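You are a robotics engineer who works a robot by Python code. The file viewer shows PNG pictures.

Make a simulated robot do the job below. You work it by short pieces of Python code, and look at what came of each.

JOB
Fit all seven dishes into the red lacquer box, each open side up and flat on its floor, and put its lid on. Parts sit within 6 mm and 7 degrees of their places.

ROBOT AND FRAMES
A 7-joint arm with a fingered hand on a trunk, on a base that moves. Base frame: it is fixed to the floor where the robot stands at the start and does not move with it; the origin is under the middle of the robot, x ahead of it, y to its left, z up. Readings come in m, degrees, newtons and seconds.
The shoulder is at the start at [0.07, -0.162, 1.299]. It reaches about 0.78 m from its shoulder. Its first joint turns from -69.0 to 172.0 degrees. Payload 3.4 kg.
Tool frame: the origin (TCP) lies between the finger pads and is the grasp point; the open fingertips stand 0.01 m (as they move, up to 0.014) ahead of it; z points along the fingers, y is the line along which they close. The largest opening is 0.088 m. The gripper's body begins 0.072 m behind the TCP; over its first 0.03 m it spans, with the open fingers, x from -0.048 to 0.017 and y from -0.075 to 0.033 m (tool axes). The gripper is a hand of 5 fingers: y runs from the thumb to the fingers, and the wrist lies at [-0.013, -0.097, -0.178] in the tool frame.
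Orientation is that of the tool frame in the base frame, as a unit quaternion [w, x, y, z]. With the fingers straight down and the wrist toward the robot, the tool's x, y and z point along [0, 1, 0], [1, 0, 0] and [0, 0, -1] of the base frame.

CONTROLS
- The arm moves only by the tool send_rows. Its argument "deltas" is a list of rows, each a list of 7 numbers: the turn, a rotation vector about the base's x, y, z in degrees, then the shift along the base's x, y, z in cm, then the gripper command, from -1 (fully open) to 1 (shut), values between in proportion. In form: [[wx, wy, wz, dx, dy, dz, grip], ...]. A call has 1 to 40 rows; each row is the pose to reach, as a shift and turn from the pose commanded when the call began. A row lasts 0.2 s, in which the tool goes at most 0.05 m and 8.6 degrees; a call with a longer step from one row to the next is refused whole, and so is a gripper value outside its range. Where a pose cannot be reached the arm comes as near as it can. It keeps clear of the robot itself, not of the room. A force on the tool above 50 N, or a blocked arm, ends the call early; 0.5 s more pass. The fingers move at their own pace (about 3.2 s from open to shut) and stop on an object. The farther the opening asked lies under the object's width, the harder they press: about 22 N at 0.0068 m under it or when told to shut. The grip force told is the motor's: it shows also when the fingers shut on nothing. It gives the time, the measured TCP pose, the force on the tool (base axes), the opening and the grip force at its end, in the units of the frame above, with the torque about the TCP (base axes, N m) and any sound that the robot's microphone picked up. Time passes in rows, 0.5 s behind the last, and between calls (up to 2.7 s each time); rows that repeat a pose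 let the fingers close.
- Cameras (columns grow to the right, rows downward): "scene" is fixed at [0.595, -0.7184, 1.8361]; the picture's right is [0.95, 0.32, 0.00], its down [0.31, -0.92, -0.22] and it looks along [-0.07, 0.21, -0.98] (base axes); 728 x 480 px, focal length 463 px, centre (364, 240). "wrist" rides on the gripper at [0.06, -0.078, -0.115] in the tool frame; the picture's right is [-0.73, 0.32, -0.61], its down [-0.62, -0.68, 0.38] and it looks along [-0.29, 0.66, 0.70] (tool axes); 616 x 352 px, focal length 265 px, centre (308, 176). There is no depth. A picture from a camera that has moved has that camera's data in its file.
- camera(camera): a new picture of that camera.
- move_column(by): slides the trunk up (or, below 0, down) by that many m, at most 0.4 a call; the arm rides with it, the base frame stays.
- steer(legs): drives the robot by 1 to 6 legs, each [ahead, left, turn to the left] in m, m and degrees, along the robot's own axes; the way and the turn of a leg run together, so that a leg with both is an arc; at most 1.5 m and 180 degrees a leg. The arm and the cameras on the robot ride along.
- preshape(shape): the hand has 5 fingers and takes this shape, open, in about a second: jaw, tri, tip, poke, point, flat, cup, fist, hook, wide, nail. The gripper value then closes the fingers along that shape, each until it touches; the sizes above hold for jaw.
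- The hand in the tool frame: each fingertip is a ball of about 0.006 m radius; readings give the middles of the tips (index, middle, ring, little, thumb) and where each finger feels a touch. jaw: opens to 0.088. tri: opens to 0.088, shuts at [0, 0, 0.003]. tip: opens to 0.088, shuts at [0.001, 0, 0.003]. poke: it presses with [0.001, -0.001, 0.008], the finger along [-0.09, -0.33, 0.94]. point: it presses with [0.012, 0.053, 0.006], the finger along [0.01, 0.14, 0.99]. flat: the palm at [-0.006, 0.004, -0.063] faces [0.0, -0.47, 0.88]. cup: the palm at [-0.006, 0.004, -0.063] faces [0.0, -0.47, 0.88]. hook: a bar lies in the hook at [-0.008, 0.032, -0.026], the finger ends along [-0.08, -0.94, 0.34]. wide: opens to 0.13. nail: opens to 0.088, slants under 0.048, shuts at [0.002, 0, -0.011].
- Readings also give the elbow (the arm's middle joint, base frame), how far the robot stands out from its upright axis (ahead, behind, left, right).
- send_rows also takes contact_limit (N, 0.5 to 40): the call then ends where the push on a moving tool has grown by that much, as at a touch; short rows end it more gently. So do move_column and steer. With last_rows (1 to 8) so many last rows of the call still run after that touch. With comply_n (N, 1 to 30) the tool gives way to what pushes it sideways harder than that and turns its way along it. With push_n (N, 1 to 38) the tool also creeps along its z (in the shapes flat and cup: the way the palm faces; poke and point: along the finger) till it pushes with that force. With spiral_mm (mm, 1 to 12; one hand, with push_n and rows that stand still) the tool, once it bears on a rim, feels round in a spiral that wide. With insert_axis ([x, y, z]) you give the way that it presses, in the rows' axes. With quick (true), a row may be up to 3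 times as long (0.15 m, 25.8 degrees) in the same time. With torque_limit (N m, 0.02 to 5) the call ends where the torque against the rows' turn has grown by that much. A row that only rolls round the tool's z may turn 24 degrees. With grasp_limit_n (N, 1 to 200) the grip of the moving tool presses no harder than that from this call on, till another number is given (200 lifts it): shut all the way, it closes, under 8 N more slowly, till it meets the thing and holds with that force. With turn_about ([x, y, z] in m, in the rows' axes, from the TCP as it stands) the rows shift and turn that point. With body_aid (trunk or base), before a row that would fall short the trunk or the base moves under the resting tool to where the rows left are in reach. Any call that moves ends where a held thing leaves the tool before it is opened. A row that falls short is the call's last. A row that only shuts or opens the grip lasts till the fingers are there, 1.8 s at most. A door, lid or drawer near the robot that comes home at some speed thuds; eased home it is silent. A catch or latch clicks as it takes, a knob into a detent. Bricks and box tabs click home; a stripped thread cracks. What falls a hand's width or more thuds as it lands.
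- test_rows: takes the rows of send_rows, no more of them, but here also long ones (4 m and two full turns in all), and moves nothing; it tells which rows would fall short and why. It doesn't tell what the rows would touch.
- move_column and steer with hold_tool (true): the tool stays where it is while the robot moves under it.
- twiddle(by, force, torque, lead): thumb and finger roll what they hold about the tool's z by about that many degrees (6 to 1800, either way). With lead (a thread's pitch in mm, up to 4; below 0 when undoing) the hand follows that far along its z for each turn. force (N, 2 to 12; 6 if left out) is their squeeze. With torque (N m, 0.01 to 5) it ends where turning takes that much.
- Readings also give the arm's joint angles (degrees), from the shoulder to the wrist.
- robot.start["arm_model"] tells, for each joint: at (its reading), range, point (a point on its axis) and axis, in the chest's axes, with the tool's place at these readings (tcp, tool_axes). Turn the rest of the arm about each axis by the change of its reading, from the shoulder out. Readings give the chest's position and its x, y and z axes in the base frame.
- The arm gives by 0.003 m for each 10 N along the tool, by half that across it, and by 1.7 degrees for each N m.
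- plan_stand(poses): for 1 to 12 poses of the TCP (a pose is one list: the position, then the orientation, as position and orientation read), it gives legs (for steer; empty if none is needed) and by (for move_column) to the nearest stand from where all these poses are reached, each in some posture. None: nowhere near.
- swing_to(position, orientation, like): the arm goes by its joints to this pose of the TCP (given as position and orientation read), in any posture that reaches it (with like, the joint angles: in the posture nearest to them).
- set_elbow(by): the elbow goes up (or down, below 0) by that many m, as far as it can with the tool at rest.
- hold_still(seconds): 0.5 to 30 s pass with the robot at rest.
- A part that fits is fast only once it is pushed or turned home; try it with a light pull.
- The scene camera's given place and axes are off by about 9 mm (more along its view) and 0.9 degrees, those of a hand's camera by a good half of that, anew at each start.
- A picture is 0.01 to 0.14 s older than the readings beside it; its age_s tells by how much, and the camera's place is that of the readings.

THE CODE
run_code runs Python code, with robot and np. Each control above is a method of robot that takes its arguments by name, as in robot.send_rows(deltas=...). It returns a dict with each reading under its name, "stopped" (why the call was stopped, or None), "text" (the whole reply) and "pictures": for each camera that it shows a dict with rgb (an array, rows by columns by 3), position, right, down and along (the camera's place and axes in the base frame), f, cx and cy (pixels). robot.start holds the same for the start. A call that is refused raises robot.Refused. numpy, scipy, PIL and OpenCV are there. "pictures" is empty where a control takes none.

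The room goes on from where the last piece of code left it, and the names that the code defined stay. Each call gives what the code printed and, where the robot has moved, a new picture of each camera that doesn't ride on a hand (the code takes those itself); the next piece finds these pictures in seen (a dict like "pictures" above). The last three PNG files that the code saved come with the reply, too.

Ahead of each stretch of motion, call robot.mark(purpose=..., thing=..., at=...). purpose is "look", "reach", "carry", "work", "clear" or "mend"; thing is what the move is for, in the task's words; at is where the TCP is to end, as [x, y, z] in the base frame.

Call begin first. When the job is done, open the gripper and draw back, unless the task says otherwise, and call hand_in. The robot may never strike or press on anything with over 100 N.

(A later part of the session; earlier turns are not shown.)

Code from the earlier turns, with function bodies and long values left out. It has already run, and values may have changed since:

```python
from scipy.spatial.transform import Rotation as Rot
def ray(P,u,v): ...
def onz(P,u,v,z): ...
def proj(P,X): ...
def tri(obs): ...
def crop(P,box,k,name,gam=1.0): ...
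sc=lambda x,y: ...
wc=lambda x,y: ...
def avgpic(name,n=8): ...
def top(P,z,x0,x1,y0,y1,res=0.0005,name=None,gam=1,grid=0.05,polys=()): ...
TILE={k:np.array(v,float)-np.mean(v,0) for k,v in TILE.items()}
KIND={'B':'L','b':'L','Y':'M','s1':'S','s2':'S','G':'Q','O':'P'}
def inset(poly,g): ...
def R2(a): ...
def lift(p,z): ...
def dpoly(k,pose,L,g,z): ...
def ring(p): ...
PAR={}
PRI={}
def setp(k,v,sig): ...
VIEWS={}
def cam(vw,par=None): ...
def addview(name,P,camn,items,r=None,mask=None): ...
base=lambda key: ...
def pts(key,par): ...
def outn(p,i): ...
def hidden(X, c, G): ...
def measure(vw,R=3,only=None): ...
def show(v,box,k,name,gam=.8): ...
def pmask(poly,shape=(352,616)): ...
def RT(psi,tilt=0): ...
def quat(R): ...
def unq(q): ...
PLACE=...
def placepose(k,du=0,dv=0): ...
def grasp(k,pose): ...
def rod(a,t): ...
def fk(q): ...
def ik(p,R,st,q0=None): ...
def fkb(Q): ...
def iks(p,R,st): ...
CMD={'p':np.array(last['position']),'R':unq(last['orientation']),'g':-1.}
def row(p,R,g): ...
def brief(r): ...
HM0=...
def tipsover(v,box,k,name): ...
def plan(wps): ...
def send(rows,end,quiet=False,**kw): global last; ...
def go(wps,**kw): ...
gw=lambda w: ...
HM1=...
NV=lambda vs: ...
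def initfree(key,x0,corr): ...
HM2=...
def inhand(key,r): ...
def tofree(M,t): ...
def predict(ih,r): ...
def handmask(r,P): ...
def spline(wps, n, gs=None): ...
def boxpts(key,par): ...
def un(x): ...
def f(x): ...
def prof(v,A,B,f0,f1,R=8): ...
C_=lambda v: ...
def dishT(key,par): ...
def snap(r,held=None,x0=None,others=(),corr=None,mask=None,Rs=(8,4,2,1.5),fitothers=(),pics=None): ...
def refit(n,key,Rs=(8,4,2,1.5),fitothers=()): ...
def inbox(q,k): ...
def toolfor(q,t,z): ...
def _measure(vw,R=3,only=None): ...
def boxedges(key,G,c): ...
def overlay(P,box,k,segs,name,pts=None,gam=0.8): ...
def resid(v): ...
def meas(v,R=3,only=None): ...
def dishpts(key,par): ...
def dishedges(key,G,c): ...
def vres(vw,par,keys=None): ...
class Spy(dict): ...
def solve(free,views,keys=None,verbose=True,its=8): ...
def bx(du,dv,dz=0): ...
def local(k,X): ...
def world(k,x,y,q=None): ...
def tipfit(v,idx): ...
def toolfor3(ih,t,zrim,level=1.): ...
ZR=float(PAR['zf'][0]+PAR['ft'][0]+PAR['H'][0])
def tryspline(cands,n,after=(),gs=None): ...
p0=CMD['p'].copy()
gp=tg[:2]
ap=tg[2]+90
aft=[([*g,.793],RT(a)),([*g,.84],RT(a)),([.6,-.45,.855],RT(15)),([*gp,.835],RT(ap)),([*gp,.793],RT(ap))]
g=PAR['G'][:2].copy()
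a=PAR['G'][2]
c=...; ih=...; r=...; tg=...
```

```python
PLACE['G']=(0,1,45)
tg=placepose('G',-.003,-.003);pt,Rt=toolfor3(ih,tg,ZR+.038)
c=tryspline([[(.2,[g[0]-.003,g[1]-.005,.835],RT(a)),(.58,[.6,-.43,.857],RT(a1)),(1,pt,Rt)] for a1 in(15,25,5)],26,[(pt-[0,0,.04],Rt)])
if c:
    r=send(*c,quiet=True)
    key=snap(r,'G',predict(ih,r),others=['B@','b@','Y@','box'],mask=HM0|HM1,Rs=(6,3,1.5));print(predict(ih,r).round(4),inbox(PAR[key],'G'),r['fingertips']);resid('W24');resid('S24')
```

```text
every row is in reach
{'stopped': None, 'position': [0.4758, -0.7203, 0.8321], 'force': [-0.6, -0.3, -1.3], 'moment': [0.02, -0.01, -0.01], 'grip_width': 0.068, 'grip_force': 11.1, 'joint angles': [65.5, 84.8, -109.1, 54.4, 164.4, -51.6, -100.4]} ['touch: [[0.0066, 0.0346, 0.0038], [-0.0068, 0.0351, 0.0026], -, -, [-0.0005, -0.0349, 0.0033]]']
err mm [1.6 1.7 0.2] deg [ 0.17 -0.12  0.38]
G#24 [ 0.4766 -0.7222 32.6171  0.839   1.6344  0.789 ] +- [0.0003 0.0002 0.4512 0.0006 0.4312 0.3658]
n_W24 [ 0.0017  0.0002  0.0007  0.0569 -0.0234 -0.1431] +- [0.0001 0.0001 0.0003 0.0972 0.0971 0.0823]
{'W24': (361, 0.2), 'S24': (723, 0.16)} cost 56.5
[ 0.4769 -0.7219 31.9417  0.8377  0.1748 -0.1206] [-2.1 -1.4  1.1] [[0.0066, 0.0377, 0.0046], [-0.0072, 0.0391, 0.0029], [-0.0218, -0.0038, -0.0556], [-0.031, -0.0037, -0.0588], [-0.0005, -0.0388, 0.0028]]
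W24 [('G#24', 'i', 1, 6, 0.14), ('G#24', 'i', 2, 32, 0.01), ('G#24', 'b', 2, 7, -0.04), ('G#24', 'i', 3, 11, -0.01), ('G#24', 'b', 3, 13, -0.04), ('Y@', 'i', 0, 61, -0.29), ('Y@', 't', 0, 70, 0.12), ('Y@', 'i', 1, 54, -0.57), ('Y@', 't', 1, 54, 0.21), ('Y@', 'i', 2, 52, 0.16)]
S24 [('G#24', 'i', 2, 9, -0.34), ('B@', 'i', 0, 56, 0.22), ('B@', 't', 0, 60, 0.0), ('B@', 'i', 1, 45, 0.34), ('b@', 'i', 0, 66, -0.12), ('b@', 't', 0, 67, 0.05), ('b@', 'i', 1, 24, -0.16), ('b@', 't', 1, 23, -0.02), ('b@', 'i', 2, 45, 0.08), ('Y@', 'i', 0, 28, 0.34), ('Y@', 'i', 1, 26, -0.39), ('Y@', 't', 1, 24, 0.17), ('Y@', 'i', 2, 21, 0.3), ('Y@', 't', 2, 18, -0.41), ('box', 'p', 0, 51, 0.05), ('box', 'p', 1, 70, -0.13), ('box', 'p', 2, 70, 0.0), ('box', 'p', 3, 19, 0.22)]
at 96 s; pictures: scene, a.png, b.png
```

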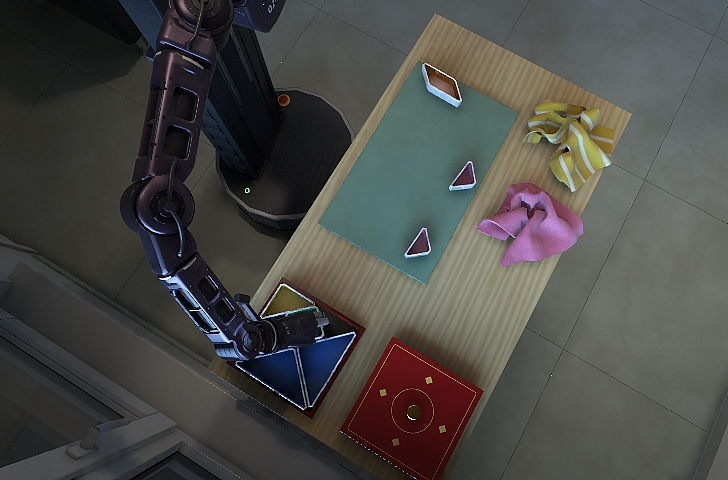

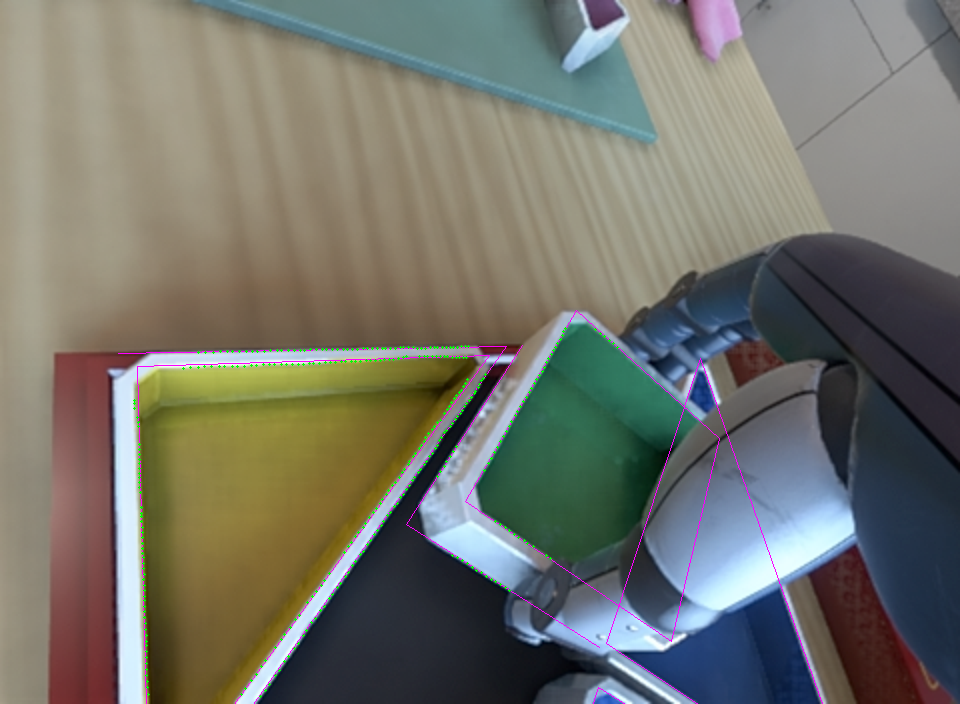

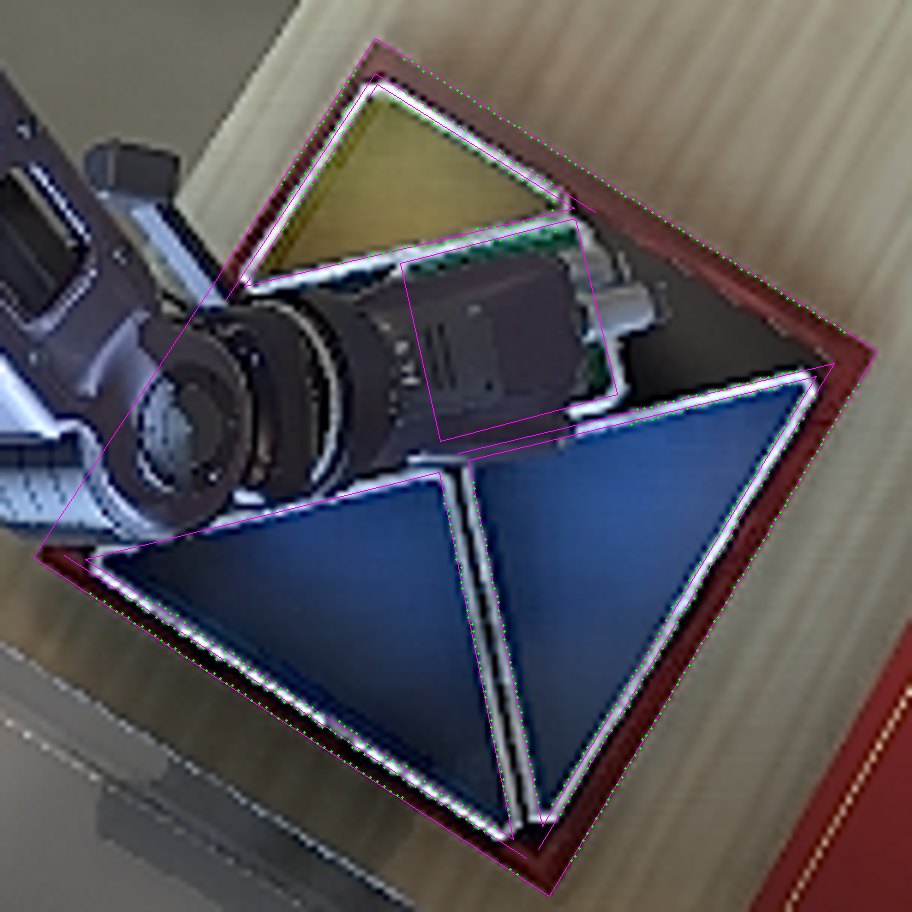

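```python
for k in list(PRI):
    if k[:2]=='n_': PRI[k]=(np.zeros(6),np.array([.0008]*3+[.15]*3))
def addview(name,P,camn,items,r=None,mask=None):
    vw=dict(name=name,P=P,cam=camn,items=list(items),mask=mask,obs=[]);VIEWS[name]=vw
    if camn=='wrist':
        vw['tcp']=np.array(r['position']);vw['r']=r;setp('n_'+name,np.zeros(6),[.0008]*3+[.15]*3)
    return vw
solve(['B@','b@','Y@','box','G#24','n_W22','n_W24'],['S23b','W22','W24','S24'],verbose=2)
for k in('B@','b@','Y@','G#24'): print(k,inbox(PAR[k],base(k)))
from scipy.spatial import ConvexHull
def outline(k,q):
    p=inset(TILE[KIND[k]]*PAR['L'][0]/4,PAR['go'][0]);o=[]
    for i in range(len(p)):
        e1=p[i-1]-p[i];e2=p[(i+1)%len(p)]-p[i];e1/=np.linalg.norm(e1);e2/=np.linalg.norm(e2);c=.0077/np.linalg.norm(e1-e2);o+=[p[i]+e1*c,p[i]+e2*c]
    return np.array(o)@R2(q[2]).T+q[:2]
def sep(A,B):
    f=lambda A,B:max(((B-A[i])@outn(lift(A,0),i)[:2]).min() for i in range(len(A)));return max(f(A,B),f(B,A))
INB=['B@','b@','Y@']
def gaps(k,q):
    A=outline(k,q);l=(A-PAR['box'][:2])@R2(PAR['box'][2]);h=PAR['Lb'][0]/2
    d={o:sep(A,outline(base(o),PAR[o])) for o in INB if base(o)!=k};d.update(W=l[:,0].min()+h,E=h-l[:,0].max(),S=l[:,1].min()+h,N=h-l[:,1].max())
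    return {a:round(float(b)*1000,1) for a,b in d.items() if b<.015}
for k in INB+['G#24']: print(k,gaps(base(k),PAR[k]))
print(gaps('G',placepose('G',-.003,-.003)))
resid('S23b');resid('W24')
```

```text
B@ [  0.4519  -0.8379 -13.4804] +- [0.0003 0.0002 0.2193]
b@ [ 0.5337 -0.7854 76.4848] +- [0.0002 0.0003 0.1699]
Y@ [ 0.4169 -0.6894 31.643 ] +- [0.0002 0.0002 0.1629]
box [  0.4675  -0.7705 -13.4811] +- [0.0002 0.0002 0.1701]
G#24 [ 0.476  -0.7226 32.6703  0.8393  1.6162  0.8281] +- [0.0004 0.0003 0.4625 0.0006 0.4446 0.3813]
n_W22 [-0.0017 -0.0006  0.0002 -0.0569  0.0476  0.0515] +- [0.0003 0.0004 0.0005 0.1017 0.1208 0.0984]
n_W24 [ 0.0011 -0.0002  0.001   0.0407  0.0149 -0.0858] +- [0.0003 0.0003 0.0003 0.1466 0.1442 0.1332]
{'S23b': (968, 0.1), 'W22': (330, 0.14), 'W24': (361, 0.14), 'S24': (723, 0.12)} cost 47.2
B@ [ 0.5 -1.8  0. ]
b@ [ 0.4  1.  -0. ]
Y@ [-0.7 -0.3  0.1]
G#24 [-2.9 -1.9  1.2]
B@ {'b@': 4.1, 'W': 10.4, 'E': 9.4, 'S': -0.6}
b@ {'B@': 4.1, 'E': 0.7, 'S': 10.8, 'N': 8.9}
Y@ {'W': 0.4, 'N': 1.3}
G#24 {'B@': 10.7, 'b@': 2.0, 'Y@': 1.5, 'N': 7.3}
{'B@': 9.6, 'b@': 1.9, 'Y@': 2.6, 'N': 8.5}
S23b [('B@', 'i', 0, 64, 0.1), ('B@', 't', 0, 65, 0.0), ('B@', 'i', 1, 45, 0.14), ('B@', 'i', 2, 44, -0.02), ('B@', 't', 2, 43, -0.16), ('b@', 'i', 0, 66, -0.07), ('b@', 't', 0, 67, 0.04), ('b@', 'i', 1, 43, -0.07), ('b@', 't', 1, 42, -0.06), ('b@', 'i', 2, 45, -0.02), ('Y@', 'i', 0, 40, -0.04), ('Y@', 'i', 1, 26, -0.14), ('Y@', 't', 1, 25, -0.08), ('Y@', 'i', 2, 27, -0.03), ('Y@', 't', 2, 26, -0.17), ('box', 'p', 0, 55, 0.05), ('box', 'p', 1, 70, 0.01), ('box', 'p', 2, 69, 0.03), ('box', 'p', 3, 70, 0.08), ('box', 'w', 3, 35, 0.17)]
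W24 [('G#24', 'i', 1, 6, 0.14), ('G#24', 'i', 2, 32, 0.01), ('G#24', 'b', 2, 7, -0.04), ('G#24', 'i', 3, 11, -0.01), ('G#24', 'b', 3, 13, -0.04), ('Y@', 'i', 0, 61, -0.12), ('Y@', 't', 0, 70, -0.03), ('Y@', 'i', 1, 54, -0.26), ('Y@', 't', 1, 54, -0.07), ('Y@', 'i', 2, 52, -0.02)]
at 96 s; pictures: none, as the robot has not moved
```

```python
def relmove(q,t,zrim,level=.7):
    # tool command that takes the measured dish pose q to t at rim height zrim
    da=(t[2]-q[2]+180)%360-180;D=Rot.from_euler('z',da,degrees=True)*Rot.from_rotvec(-level*np.radians([q[4],q[5],0]))
    c=np.array([q[0],q[1],q[3]]);return np.r_[t[:2],zrim]+D.apply(CMD['p']-c),D*CMD['R']
tg=placepose('G',-.0032,-.0028);p1,R1=relmove(PAR[key],tg,ZR+.0003);ih=inhand(key,r);print(p1,CMD['p'])
rows,end=plan([(p1+[0,0,.034],R1,None,2),(p1,None,None,7)]);t=robot.test_rows(deltas=rows)['text'];print(t)
if t.startswith('every'):
    r=send(rows,end,contact_limit=3.5,quiet=True)
    key=snap(r,'G',predict(ih,r),others=INB+['box'],mask=HM0|HM1,Rs=(6,3,1.5));print(inbox(PAR[key],'G'),gaps('G',PAR[key]))
```

```text
[ 0.47380881 -0.72284297  0.79236551] [ 0.47424895 -0.72195381  0.83189143]
every row is in reach
fingertips at the last pose, as now bent (base frame): [[0.504, -0.696, 0.789], [0.512, -0.708, 0.79], [0.482, -0.742, 0.848], [0.486, -0.749, 0.852], [0.441, -0.741, 0.79]]
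{'stopped': None, 'position': [0.474, -0.72, 0.7932], 'force': [-0.3, -0.8, 1.0], 'moment': [0.06, -0.05, 0.07], 'grip_width': 0.0681, 'grip_force': 10.8, 'joint angles': [37.2, 80.5, -82.1, 49.9, 164.9, -48.9, -103.9]} ['touch: [[0.0069, 0.0343, 0.0043], [-0.0067, 0.0354, 0.0032], -, -, [-0.0004, -0.034, 0.0026]]']
err mm [0.2 2.8 0.8] deg [-0.01 -0.26  0.1 ]
G#25 [  0.4777  -0.7225  24.9164   0.7941 -15.6375  -6.388 ] +- [0.0203 0.0434 2.1636 0.0146 5.489  2.35  ]
n_W25 [ 0.0021 -0.0009  0.0018  0.0461  0.0183  0.0674] +- [0.0001 0.0001 0.0002 0.1474 0.1355 0.0807]
{'W25': (301, 0.21), 'S25': (735, 0.11)} cost 34.5
[-1.2 -1.5 -6.6] {'B@': 11.0, 'b@': -1.4, 'Y@': -0.4, 'N': 6.8}
at 98 s; pictures: scene, a.png, b.png
```

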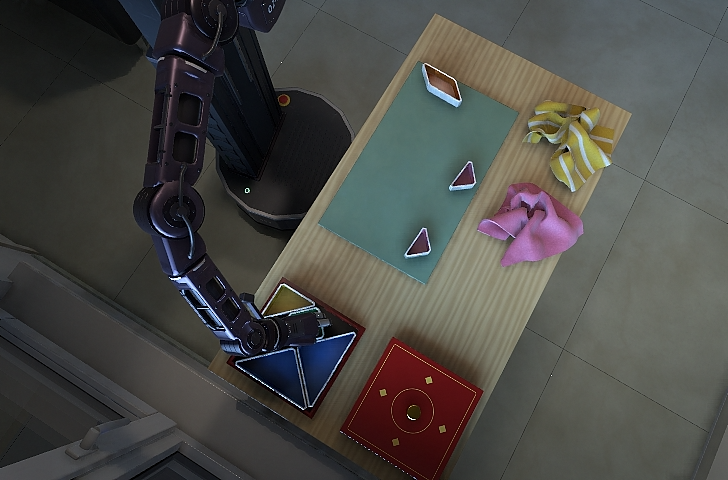

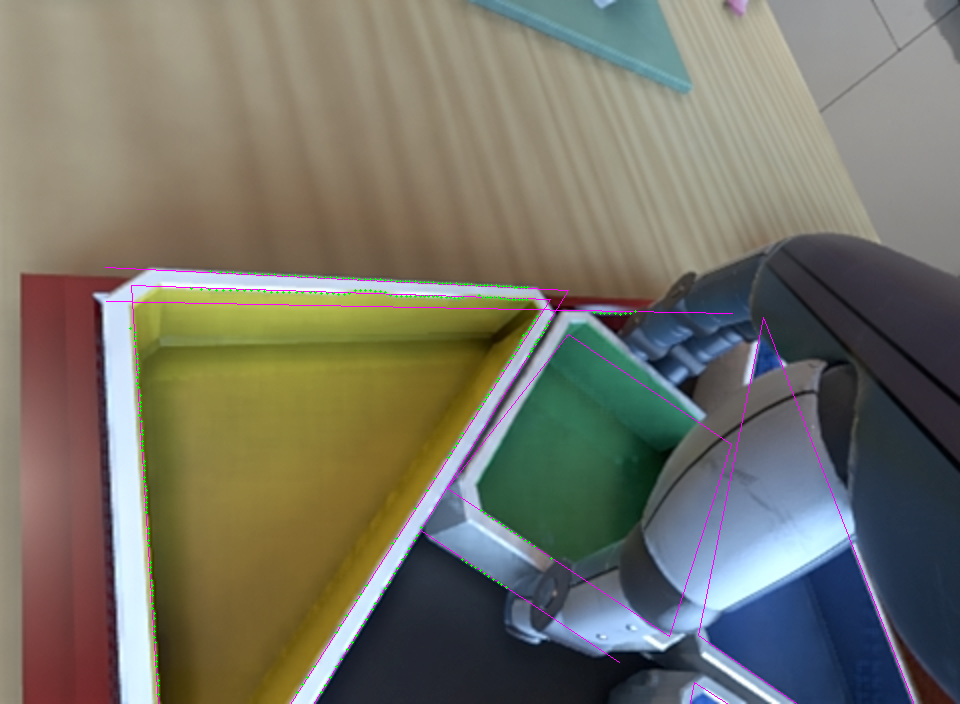

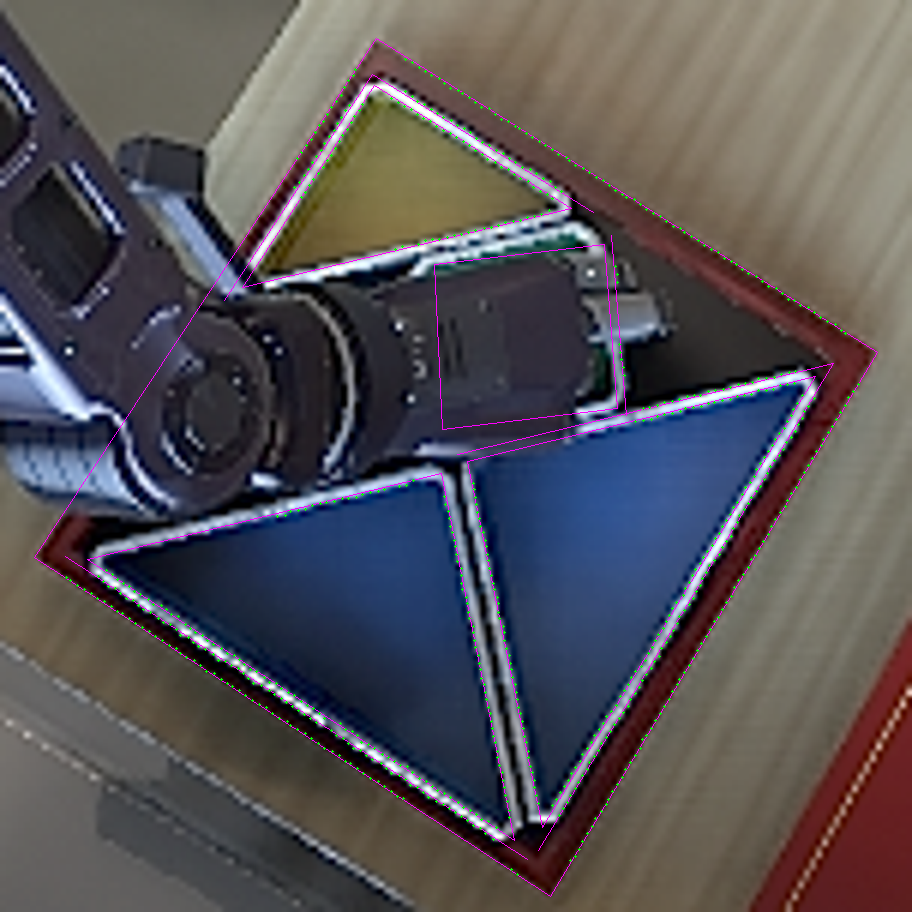

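```python
robot.mark(purpose='clear',thing='green square dish',at=[*map(float,CMD['p'][:2]),.83])
p0=CMD['p'].copy()
r=go([(p0,None,gw(.079),1),(p0,None,None,1),(p0+[0,0,.022],None,None,2),(p0+[.005,.008,.04],None,None,2)],quiet=True)
setp('G@',placepose('G',-.0025,-.0025),[.004,.004,3]);INB.append('G@')
snap(r,others=INB+['box'],mask=HM0|HM1,fitothers=['G@'],Rs=(5,3,1.5));print(inbox(PAR['G@'],'G'),gaps('G',PAR['G@']))
```

```text
{'stopped': None, 'position': [0.4802, -0.7126, 0.8324], 'force': [-0.3, 0.6, -0.4], 'moment': [-0.01, 0.0, 0.01], 'grip_width': 0.0804, 'grip_force': 0.1, 'joint angles': [41.0, 87.0, -80.4, 60.6, 156.9, -46.4, -95.2]} []
err mm [1.4 2.2 0. ] deg [-0.2  -0.14  0.1 ]
G@ [ 0.4754 -0.7228 30.4579] +- [0.0002 0.0002 0.4745]
n_W26 [-0.0005  0.0001 -0.0002  0.0712 -0.0976  0.1378] +- [0.0001 0.0002 0.0002 0.1439 0.13   0.0861]
{'W26': (354, 0.22), 'S26': (748, 0.11)} cost 28.7
[-3.5 -2.4 -1.1] {'B@': 10.2, 'b@': 2.1, 'Y@': 1.2, 'N': 7.8}
at 100 s; pictures: scene, a.png, b.png
```

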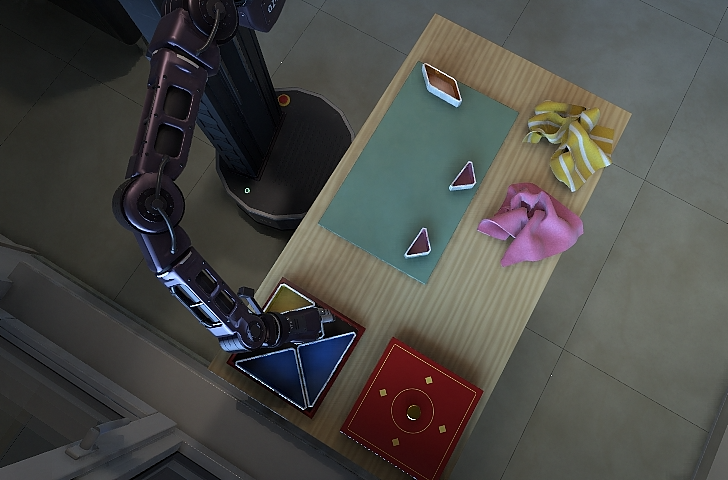

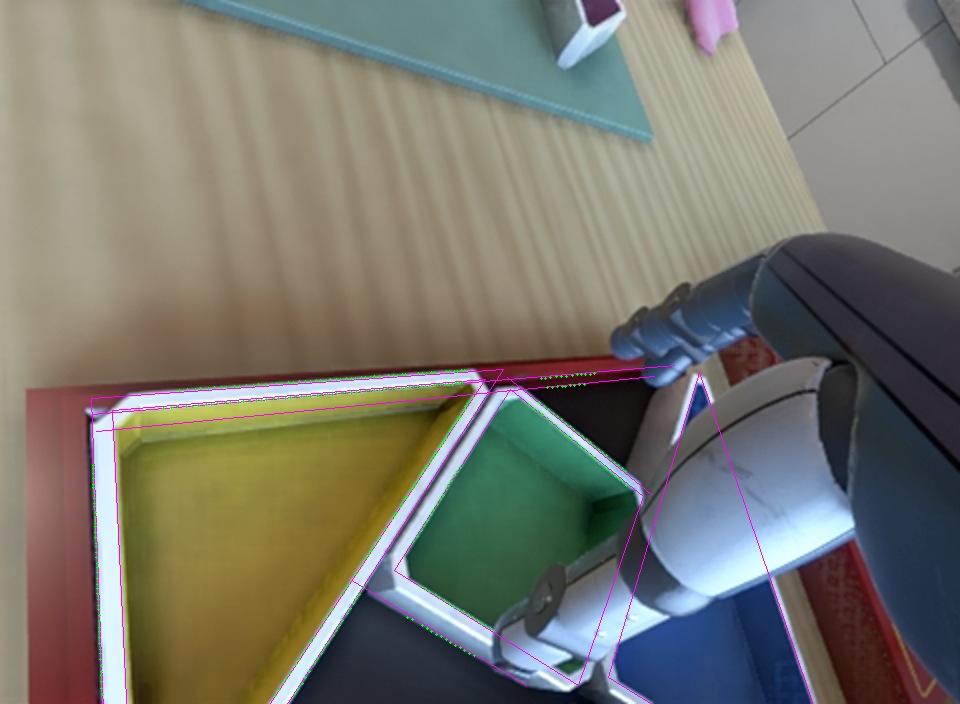

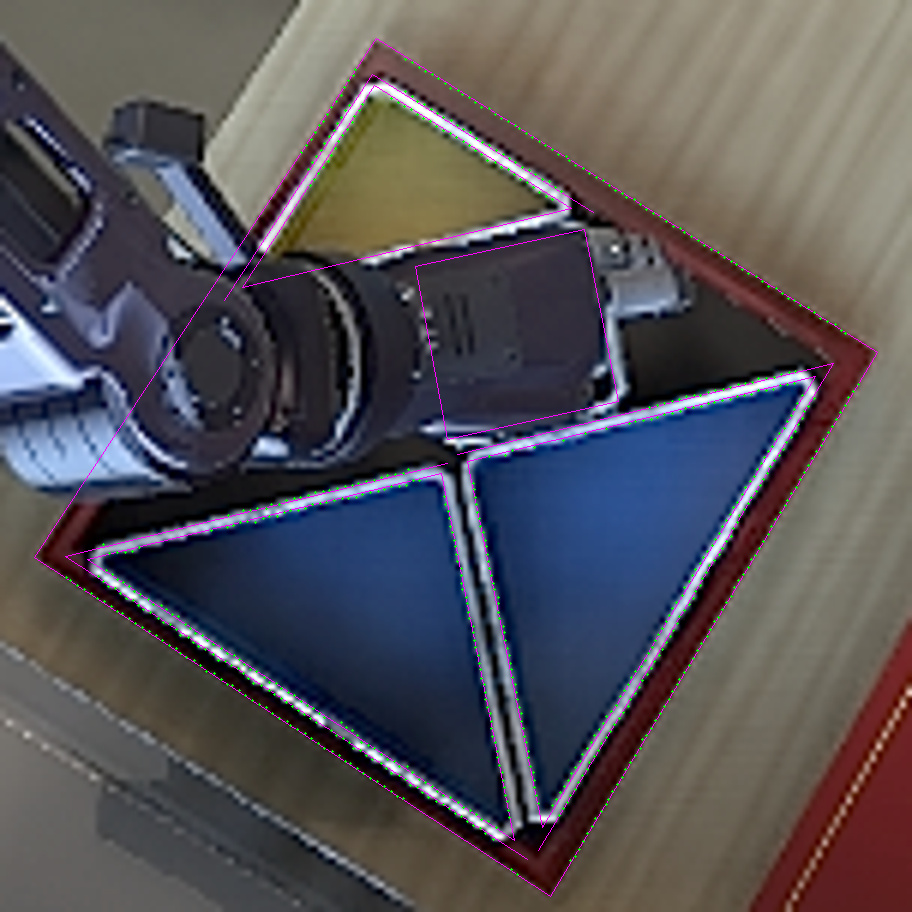

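```python
g,a=grasp('s1',PAR['s1']);gp,ap=grasp('s1',placepose('s1'))
robot.mark(purpose='reach',thing='small pink triangular dish',at=[*map(float,g),.794])
aft=[([*g,.794],RT(a)),([*g,.84],RT(a)),([.6,-.6,.85],RT(-55)),([*gp,.835],RT(ap)),([*gp,.794],RT(ap))]
c=tryspline([[(.5,[.57,-.57,.848],RT(a1)),(1,[*g,.816],RT(a))] for a1 in(8,20,-5)],15,aft,[(.9,gw(.018)),(1,gw(.018))])
if c:
    r=send(*c,quiet=True);print(r['fingertips'],r['elbow'])
    snap(r,others=['s1'],mask=HM1,Rs=(5,2,1.5))
```

```text
every row is in reach
{'stopped': None, 'position': [0.6475, -0.4662, 0.8153], 'force': [-0.1, -0.1, -0.1], 'moment': [-0.01, -0.01, -0.01], 'grip_width': 0.0159, 'grip_force': 0.0, 'joint angles': [49.1, 61.0, -72.4, 97.7, 32.3, -55.5, 68.9]} []
err mm [ 0.7  1.2 -0.7] deg [0.   0.   0.08]
[[0.007, 0.0152, 0.0041], [-0.007, 0.0157, 0.0041], [-0.0213, -0.0057, -0.0474], [-0.0317, -0.0067, -0.052], [-0.0006, -0.0162, 0.0037]] [0.3364, -0.5733, 1.0744]
n_W27 [ 0.0015  0.0007  0.0006  0.0166 -0.0112 -0.0014] +- [0.0003 0.0003 0.0007 0.1478 0.1434 0.1433]
{'W27': (78, 0.13), 'S27': (1, 0.0)} cost 6.9
at 104 s; pictures: scene, a.png, b.png
```

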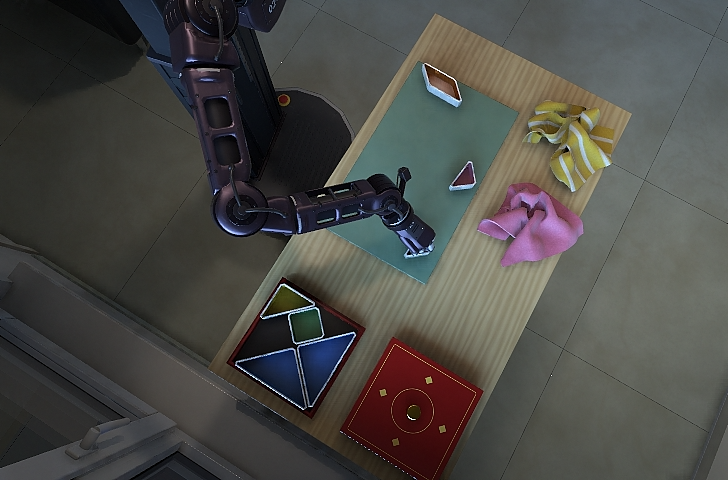

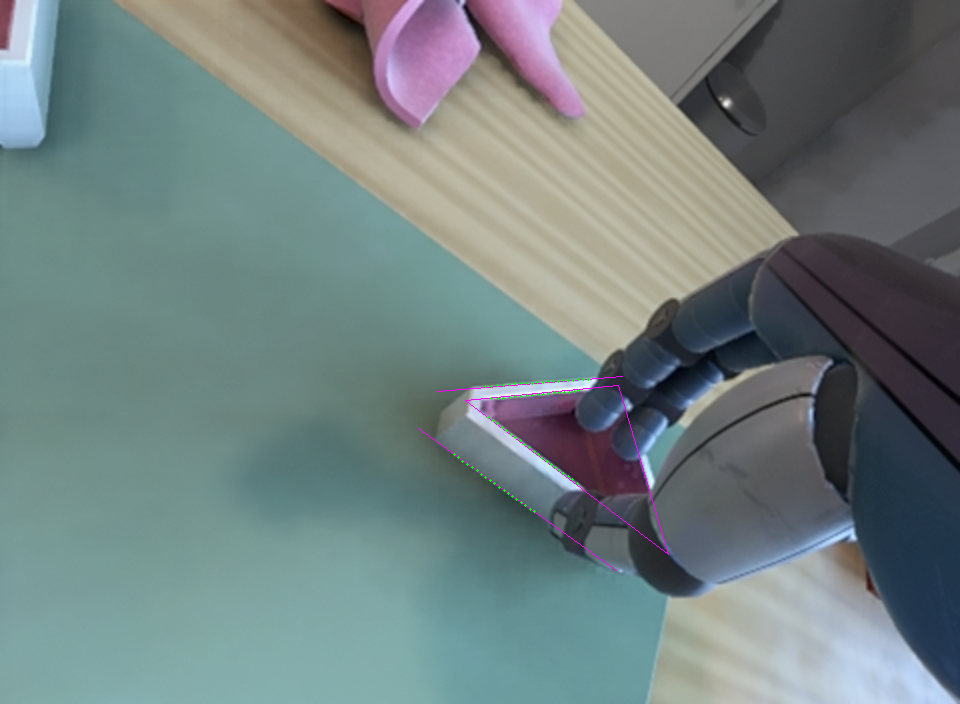

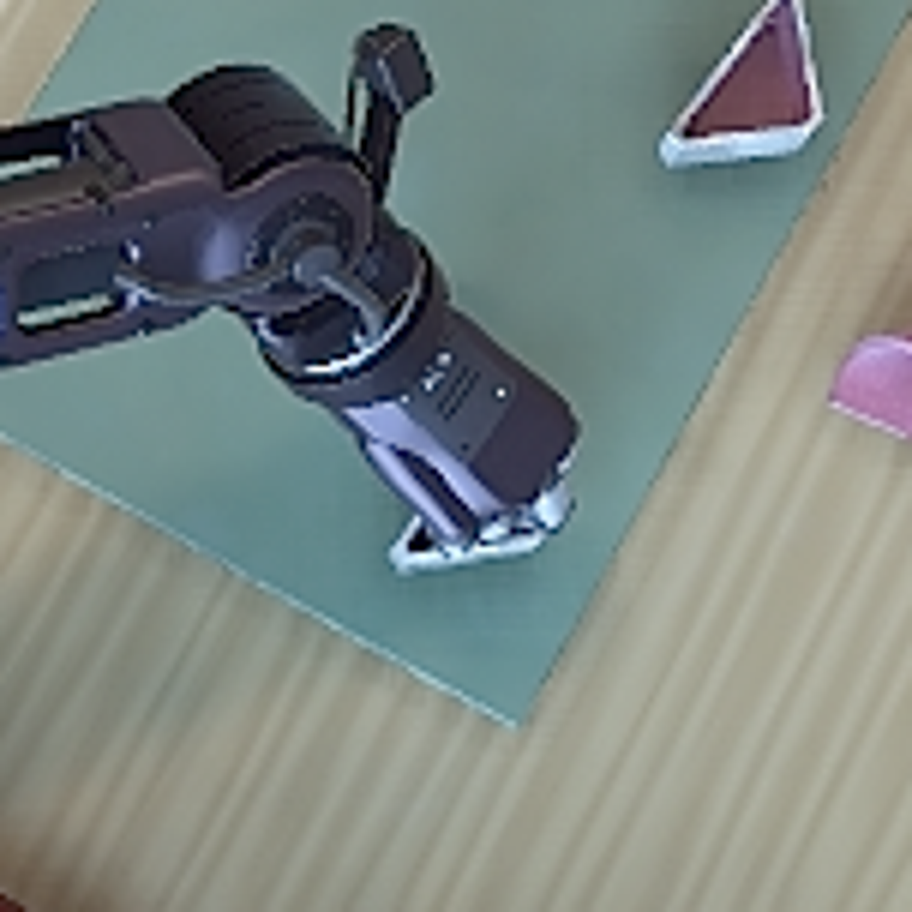

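```python
def boxfit(n,name='c.png'):
    v='S%db'%n;addview(v,VIEWS['S%d'%n]['P'],'scene',INB+['box'])
    for R_ in(1.5,1): meas(v,R_);solve(INB+['box'],[v],verbose=False)
    print('box',PAR['box'].round(4))
    for k in INB: print(k,inbox(PAR[k],base(k)),gaps(base(k),PAR[k]))
    show(v,(220,270,372,422),6,name)
boxfit(27)
CMD['p']=CMD['p']+[.0012,.0017,0]
r=go([([*g,.805],RT(a),gw(.018),2),([*g,.7948],None,None,2),([*g,.7948],None,None,1),([*g,.7948],None,1,1),([*g,.7948],None,1,2)],grasp_limit_n=16,quiet=True);print(r['fingertips'])
setp('s1#0',[*PAR['s1'],.7984,0,0],1);ih=inhand('s1#0',r)
robot.mark(purpose='carry',thing='small pink triangular dish',at=[*map(float,gp),.796])
r=go([([*g,.80],None,None,2),([g[0]-.002,g[1]-.006,.818],None,None,2)],quiet=True)
key=snap(r,'s1',predict(ih,r),mask=HM2,Rs=(10,6,3,1.5));print(predict(ih,r).round(4),r['fingertips'])
```

```text
box [  0.4674  -0.7705 -13.4912]
B@ [ 0.6 -1.7  0. ] {'b@': 4.0, 'G@': 10.2, 'W': 10.5, 'E': 9.2, 'S': -0.6}
b@ [ 0.5  1.  -0. ] {'B@': 4.0, 'G@': 2.5, 'E': 0.6, 'S': 10.9, 'N': 8.8}
Y@ [-1.  -0.3  0.2] {'G@': 1.9, 'W': 0.0, 'N': 1.3}
G@ [-3.5 -2.4 -0.2] {'B@': 10.2, 'b@': 2.5, 'Y@': 1.9, 'N': 7.8}
{'stopped': None, 'position': [0.6468, -0.4676, 0.7949], 'force': [-0.1, -1.7, -0.5], 'moment': [-0.03, -0.01, 0.0], 'grip_width': 0.0, 'grip_force': 16.3, 'joint angles': [46.9, 59.8, -72.6, 95.0, 30.1, -53.0, 69.7]} ['touch: [[0.0066, 0.0004, 0.0031], [-0.0071, 0.0004, 0.0026], -, -, [0.0004, -0.0028, 0.0021]]']
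err mm [-0.  -0.2  0.1] deg [0.   0.   0.08]
[[0.0076, 0.0027, 0.0027], [-0.0065, 0.0048, 0.002], [-0.0215, -0.0064, -0.0511], [-0.03, -0.0056, -0.0555], [-0.0002, -0.0065, 0.0018]]
{'stopped': None, 'position': [0.6438, -0.4728, 0.8181], 'force': [0.7, -0.1, -0.5], 'moment': [0.0, 0.02, 0.03], 'grip_width': 0.0, 'grip_force': 16.0, 'joint angles': [48.4, 62.3, -71.7, 98.3, 32.8, -55.0, 68.2]} ['touch: [[0.0079, -0.0011, 0.0028], [-0.0063, 0.0007, 0.0032], -, -, [0.0006, -0.0032, 0.0026]]']
err mm [-1.   0.6  0.1] deg [0.   0.   0.08]
s1#28 [  0.6632  -0.4751 -98.8092   0.8108   2.9276   5.5899] +- [0.0053 0.0024 1.5901 0.0099 3.3004 2.4839]
n_W28 [-0.     -0.      0.     -0.0001 -0.0002 -0.0002] +- [0.0008 0.0008 0.0008 0.15   0.15   0.15  ]
{'W28': (67, 0.08), 'S28': (1, 0.0)} cost 2.1
[   0.6574   -0.4766 -106.5937    0.8216    0.        0.    ] [[0.0082, 0.0031, 0.0033], [-0.0073, 0.005, 0.0035], [-0.0209, -0.0036, -0.0546], [-0.0305, -0.005, -0.0592], [-0.0002, -0.0065, 0.0018]]
at 108 s; pictures: scene, c.png, a.png, b.png
```

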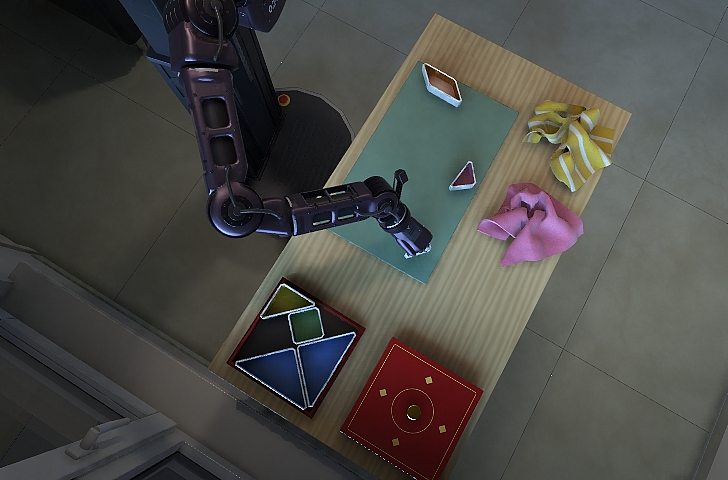

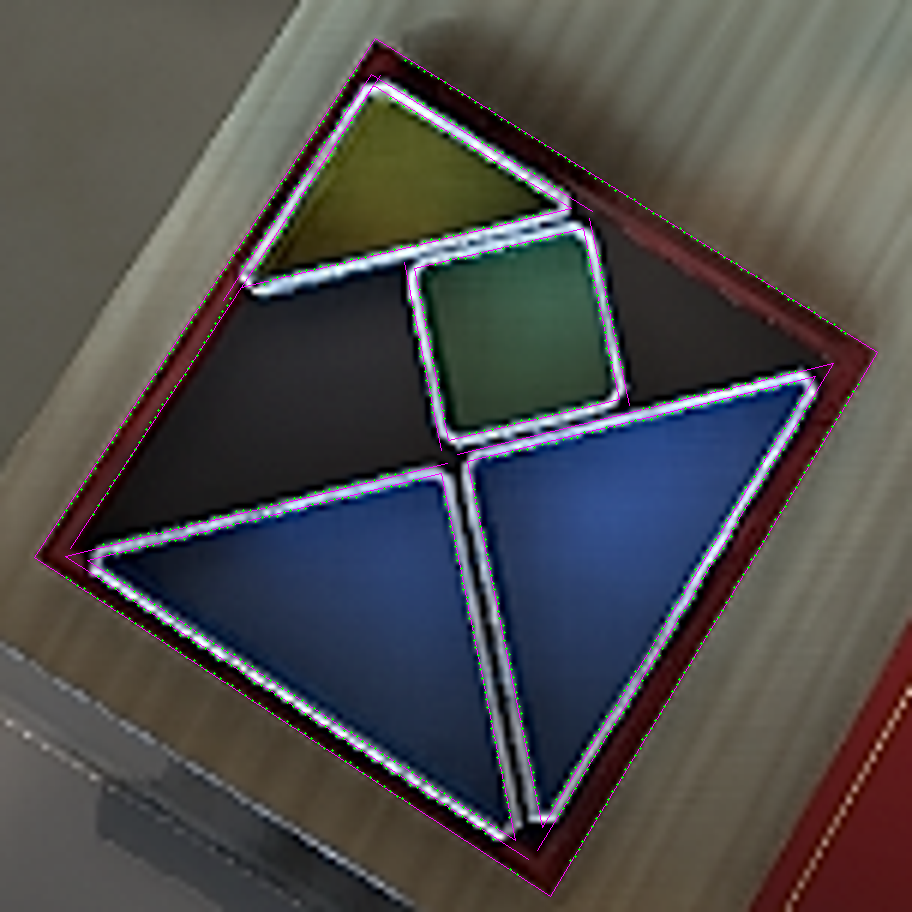

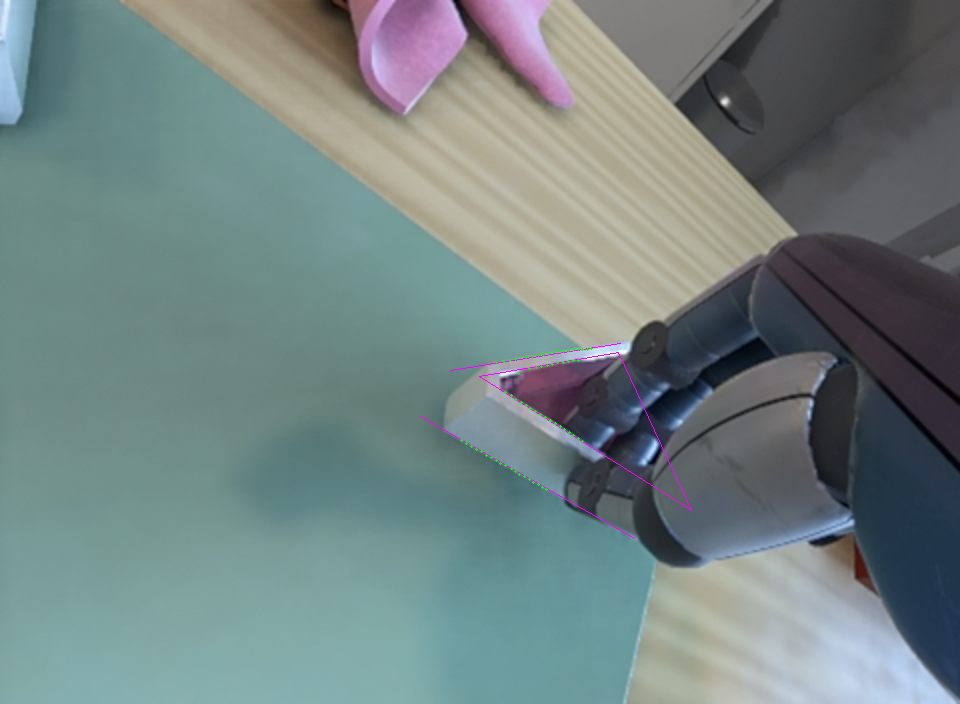

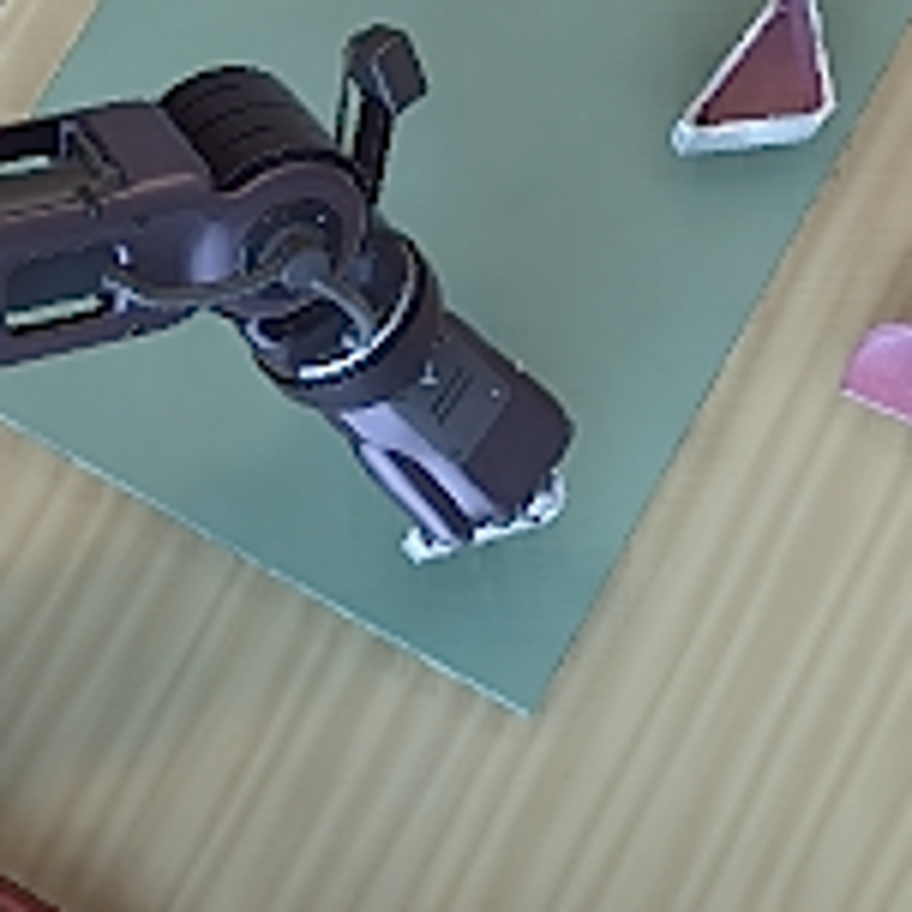

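```python
TIGHT=[.002,.002,10,.001,8,8]
x0=predict(ih,r);x0[3]-=.001;setp(key,x0,TIGHT);PAR[key][2]+=7;refit(28,key,(8,4,1.5))
ih=inhand(key,r);print(ih[1],Rot.from_matrix(ih[0]).as_euler('zyx',degrees=True))
def initfree(key,x0,corr): setp(key,x0,[.002,.002,4,.0012,4,4])
tg=placepose('s1',-.0028,-.0014);print(gaps('s1',tg));pt,Rt=toolfor3(ih,tg,ZR+.039)
c=tryspline([[(.25,[.632,-.51,.848],RT(a0)),(.6,[.58,-.62,.852],RT(a1)),(1,pt,Rt)] for a0,a1 in((-28,-62),(-22,-50))],20,[(pt-[0,0,.04],Rt)])
if c:
    r=send(*c,quiet=True)
    key=snap(r,'s1',predict(ih,r),others=INB+['box'],mask=HM2,Rs=(6,3,1.5));print(predict(ih,r).round(4),inbox(PAR[key],'s1'),gaps('s1',PAR[key]),r['fingertips']);resid('W29')
```

```text
s1#28 [   0.658    -0.4735 -100.2875    0.8205    0.0722    3.5415] +- [0.001  0.0008 1.3016 0.001  2.7332 0.9675]
n_W28 [-0.0001 -0.0005  0.0001  0.0006 -0.0022 -0.0059] +- [0.0007 0.0007 0.0008 0.15   0.15   0.15  ]
{'W28': (65, 0.11), 'S28': (1, 0.0)} cost 6.6
[ 0.00341221  0.01384556 -0.00235169] [-173.80307875    0.93682807 -176.58375564]
{'b@': 2.9, 'G@': 3.4, 'E': 12.7, 'N': 2.6}
every row is in reach
{'stopped': None, 'position': [0.5333, -0.6871, 0.8356], 'force': [-0.3, -1.2, 0.1], 'moment': [-0.01, -0.04, -0.01], 'grip_width': 0.0, 'grip_force': 16.3, 'joint angles': [82.3, 67.3, -117.1, 79.3, 58.7, -81.2, 134.3]} ['touch: [[0.0084, 0.0013, 0.003], [-0.011, 0.0008, 0.0022], -, -, [-0.0019, -0.0019, 0.0019]]']
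err mm [-1.4 -0.   0.3] deg [-0.29  0.52  0.34]
s1#29 [  0.5296  -0.6997 165.1914   0.8388   4.4433   0.0013] +- [0.0004 0.0005 1.0671 0.0008 0.7631 1.7235]
n_W29 [-0.0007 -0.0007  0.0012 -0.0434  0.1019 -0.0301] +- [0.0002 0.0002 0.0003 0.0775 0.1169 0.0801]
{'W29': (333, 0.15), 'S29': (1013, 0.12)} cost 28.9
[  0.532   -0.7011 166.8512   0.8389  -0.2893   0.5201] [-6.6 -0.9 -1.3] {'b@': 5.2, 'Y@': 13.3, 'G@': 0.8, 'N': 1.2} [[0.0073, 0.0054, 0.0044], [-0.0113, 0.0048, 0.0024], [-0.0209, -0.0036, -0.0546], [-0.0305, -0.005, -0.0592], [-0.0025, -0.0057, 0.0021]]
W29 [('s1#29', 'i', 0, 15, -0.03), ('s1#29', 'b', 0, 22, -0.03), ('s1#29', 'i', 2, 12, -0.07), ('B@', 'i', 0, 33, -0.25), ('B@', 't', 0, 33, -0.11), ('B@', 'i', 1, 5, -0.12), ('b@', 'i', 0, 57, -0.19), ('b@', 't', 0, 59, -0.42), ('b@', 'i', 1, 5, 0.07), ('b@', 'i', 2, 34, 0.05), ('Y@', 'i', 1, 27, 0.01), ('Y@', 'i', 2, 15, 0.08), ('Y@', 't', 2, 15, 0.1)]
at 113 s; pictures: scene, a.png, b.png
```

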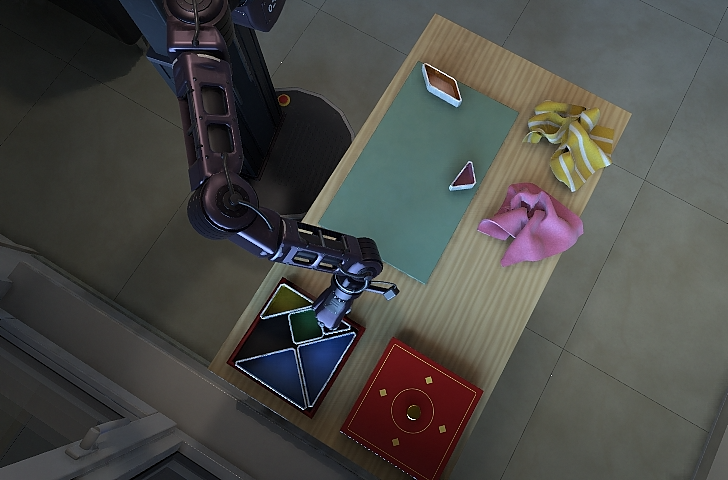

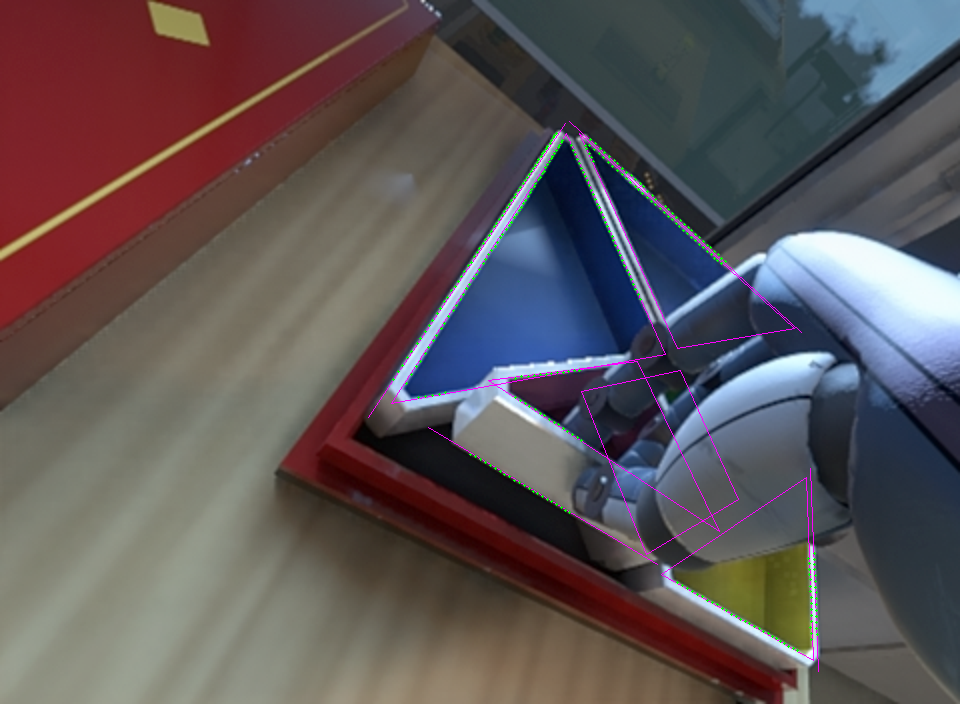

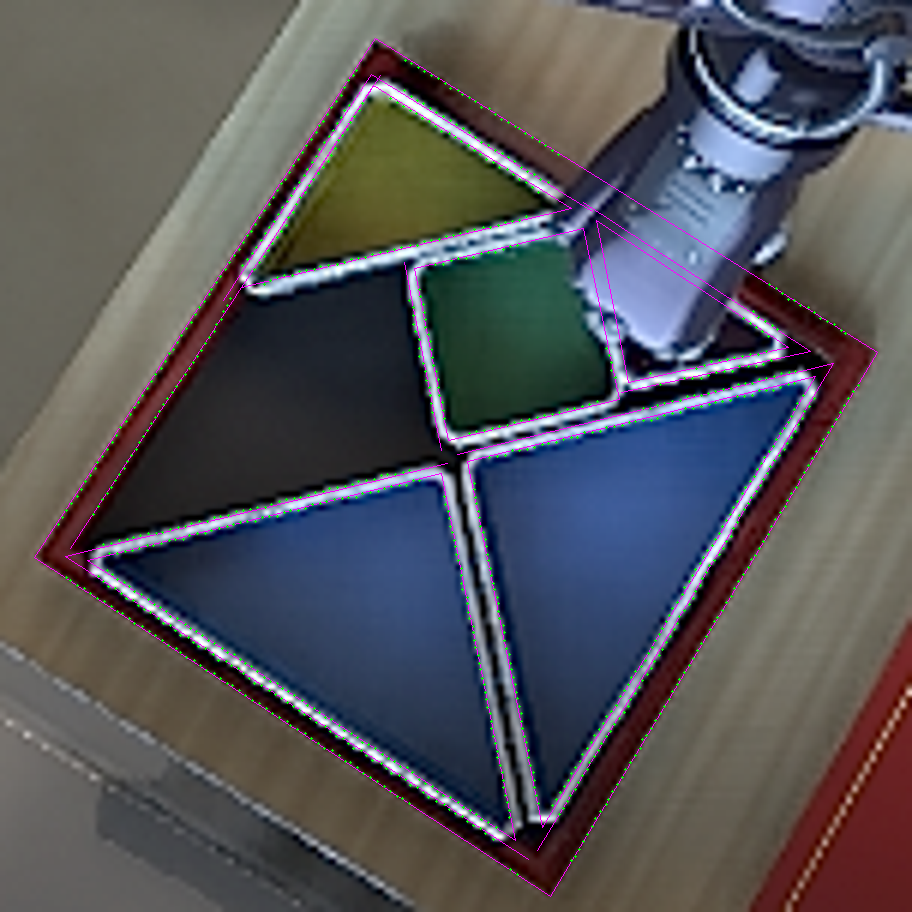

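```python
tg=placepose('s1',-.003,-.0017);p1,R1=relmove(PAR[key],tg,ZR+.0005,.4);ih=inhand(key,r);print(p1,CMD['p'])
rows,end=plan([(p1+[0,0,.035],R1,None,2),(p1,None,None,7)]);t=robot.test_rows(deltas=rows)['text'];print(t)
if t.startswith('every'):
    r=send(rows,end,contact_limit=3.5,quiet=True)
    key=snap(r,'s1',predict(ih,r),others=INB+['box'],mask=HM2,Rs=(4,2,1.5));print(inbox(PAR[key],'s1'),gaps('s1',PAR[key]))
```

```text
[ 0.53769859 -0.68872132  0.79602098] [ 0.534657   -0.68707943  0.8352635 ]
every row is in reach
fingertips at the last pose, as now bent (base frame): [[0.543, -0.697, 0.793], [0.525, -0.691, 0.794], [0.519, -0.673, 0.85], [0.51, -0.669, 0.854], [0.537, -0.683, 0.794]]
{'stopped': None, 'position': [0.537, -0.6883, 0.7971], 'force': [0.7, -1.9, -1.0], 'moment': [-0.02, 0.02, 0.06], 'grip_width': 0.0003, 'grip_force': 16.0, 'joint angles': [75.7, 62.8, -117.2, 73.3, 57.3, -76.0, 136.8]} ['touch: [[0.0017, 0.0014, 0.0033], [-0.0075, 0.0009, 0.0018], -, -, [-0.0013, -0.0027, 0.0022]]']
err mm [-0.7  0.4  1.1] deg [-0.02  0.61  0.28]
s1#30 [  0.5332  -0.702  164.4993   0.8009   2.2633   0.3105] +- [0.0006 0.0006 1.2066 0.0009 2.6303 1.9002]
n_W30 [-0.0004 -0.0017  0.0012  0.0144  0.0858  0.1094] +- [0.0002 0.0004 0.0005 0.1057 0.1256 0.0876]
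{'W30': (236, 0.14), 'S30': (994, 0.12)} cost 27.8
[-2.6 -2.3 -2. ] {'b@': 0.9, 'G@': 2.4, 'E': 12.2, 'N': 2.2}
at 115 s; pictures: scene, a.png, b.png
```

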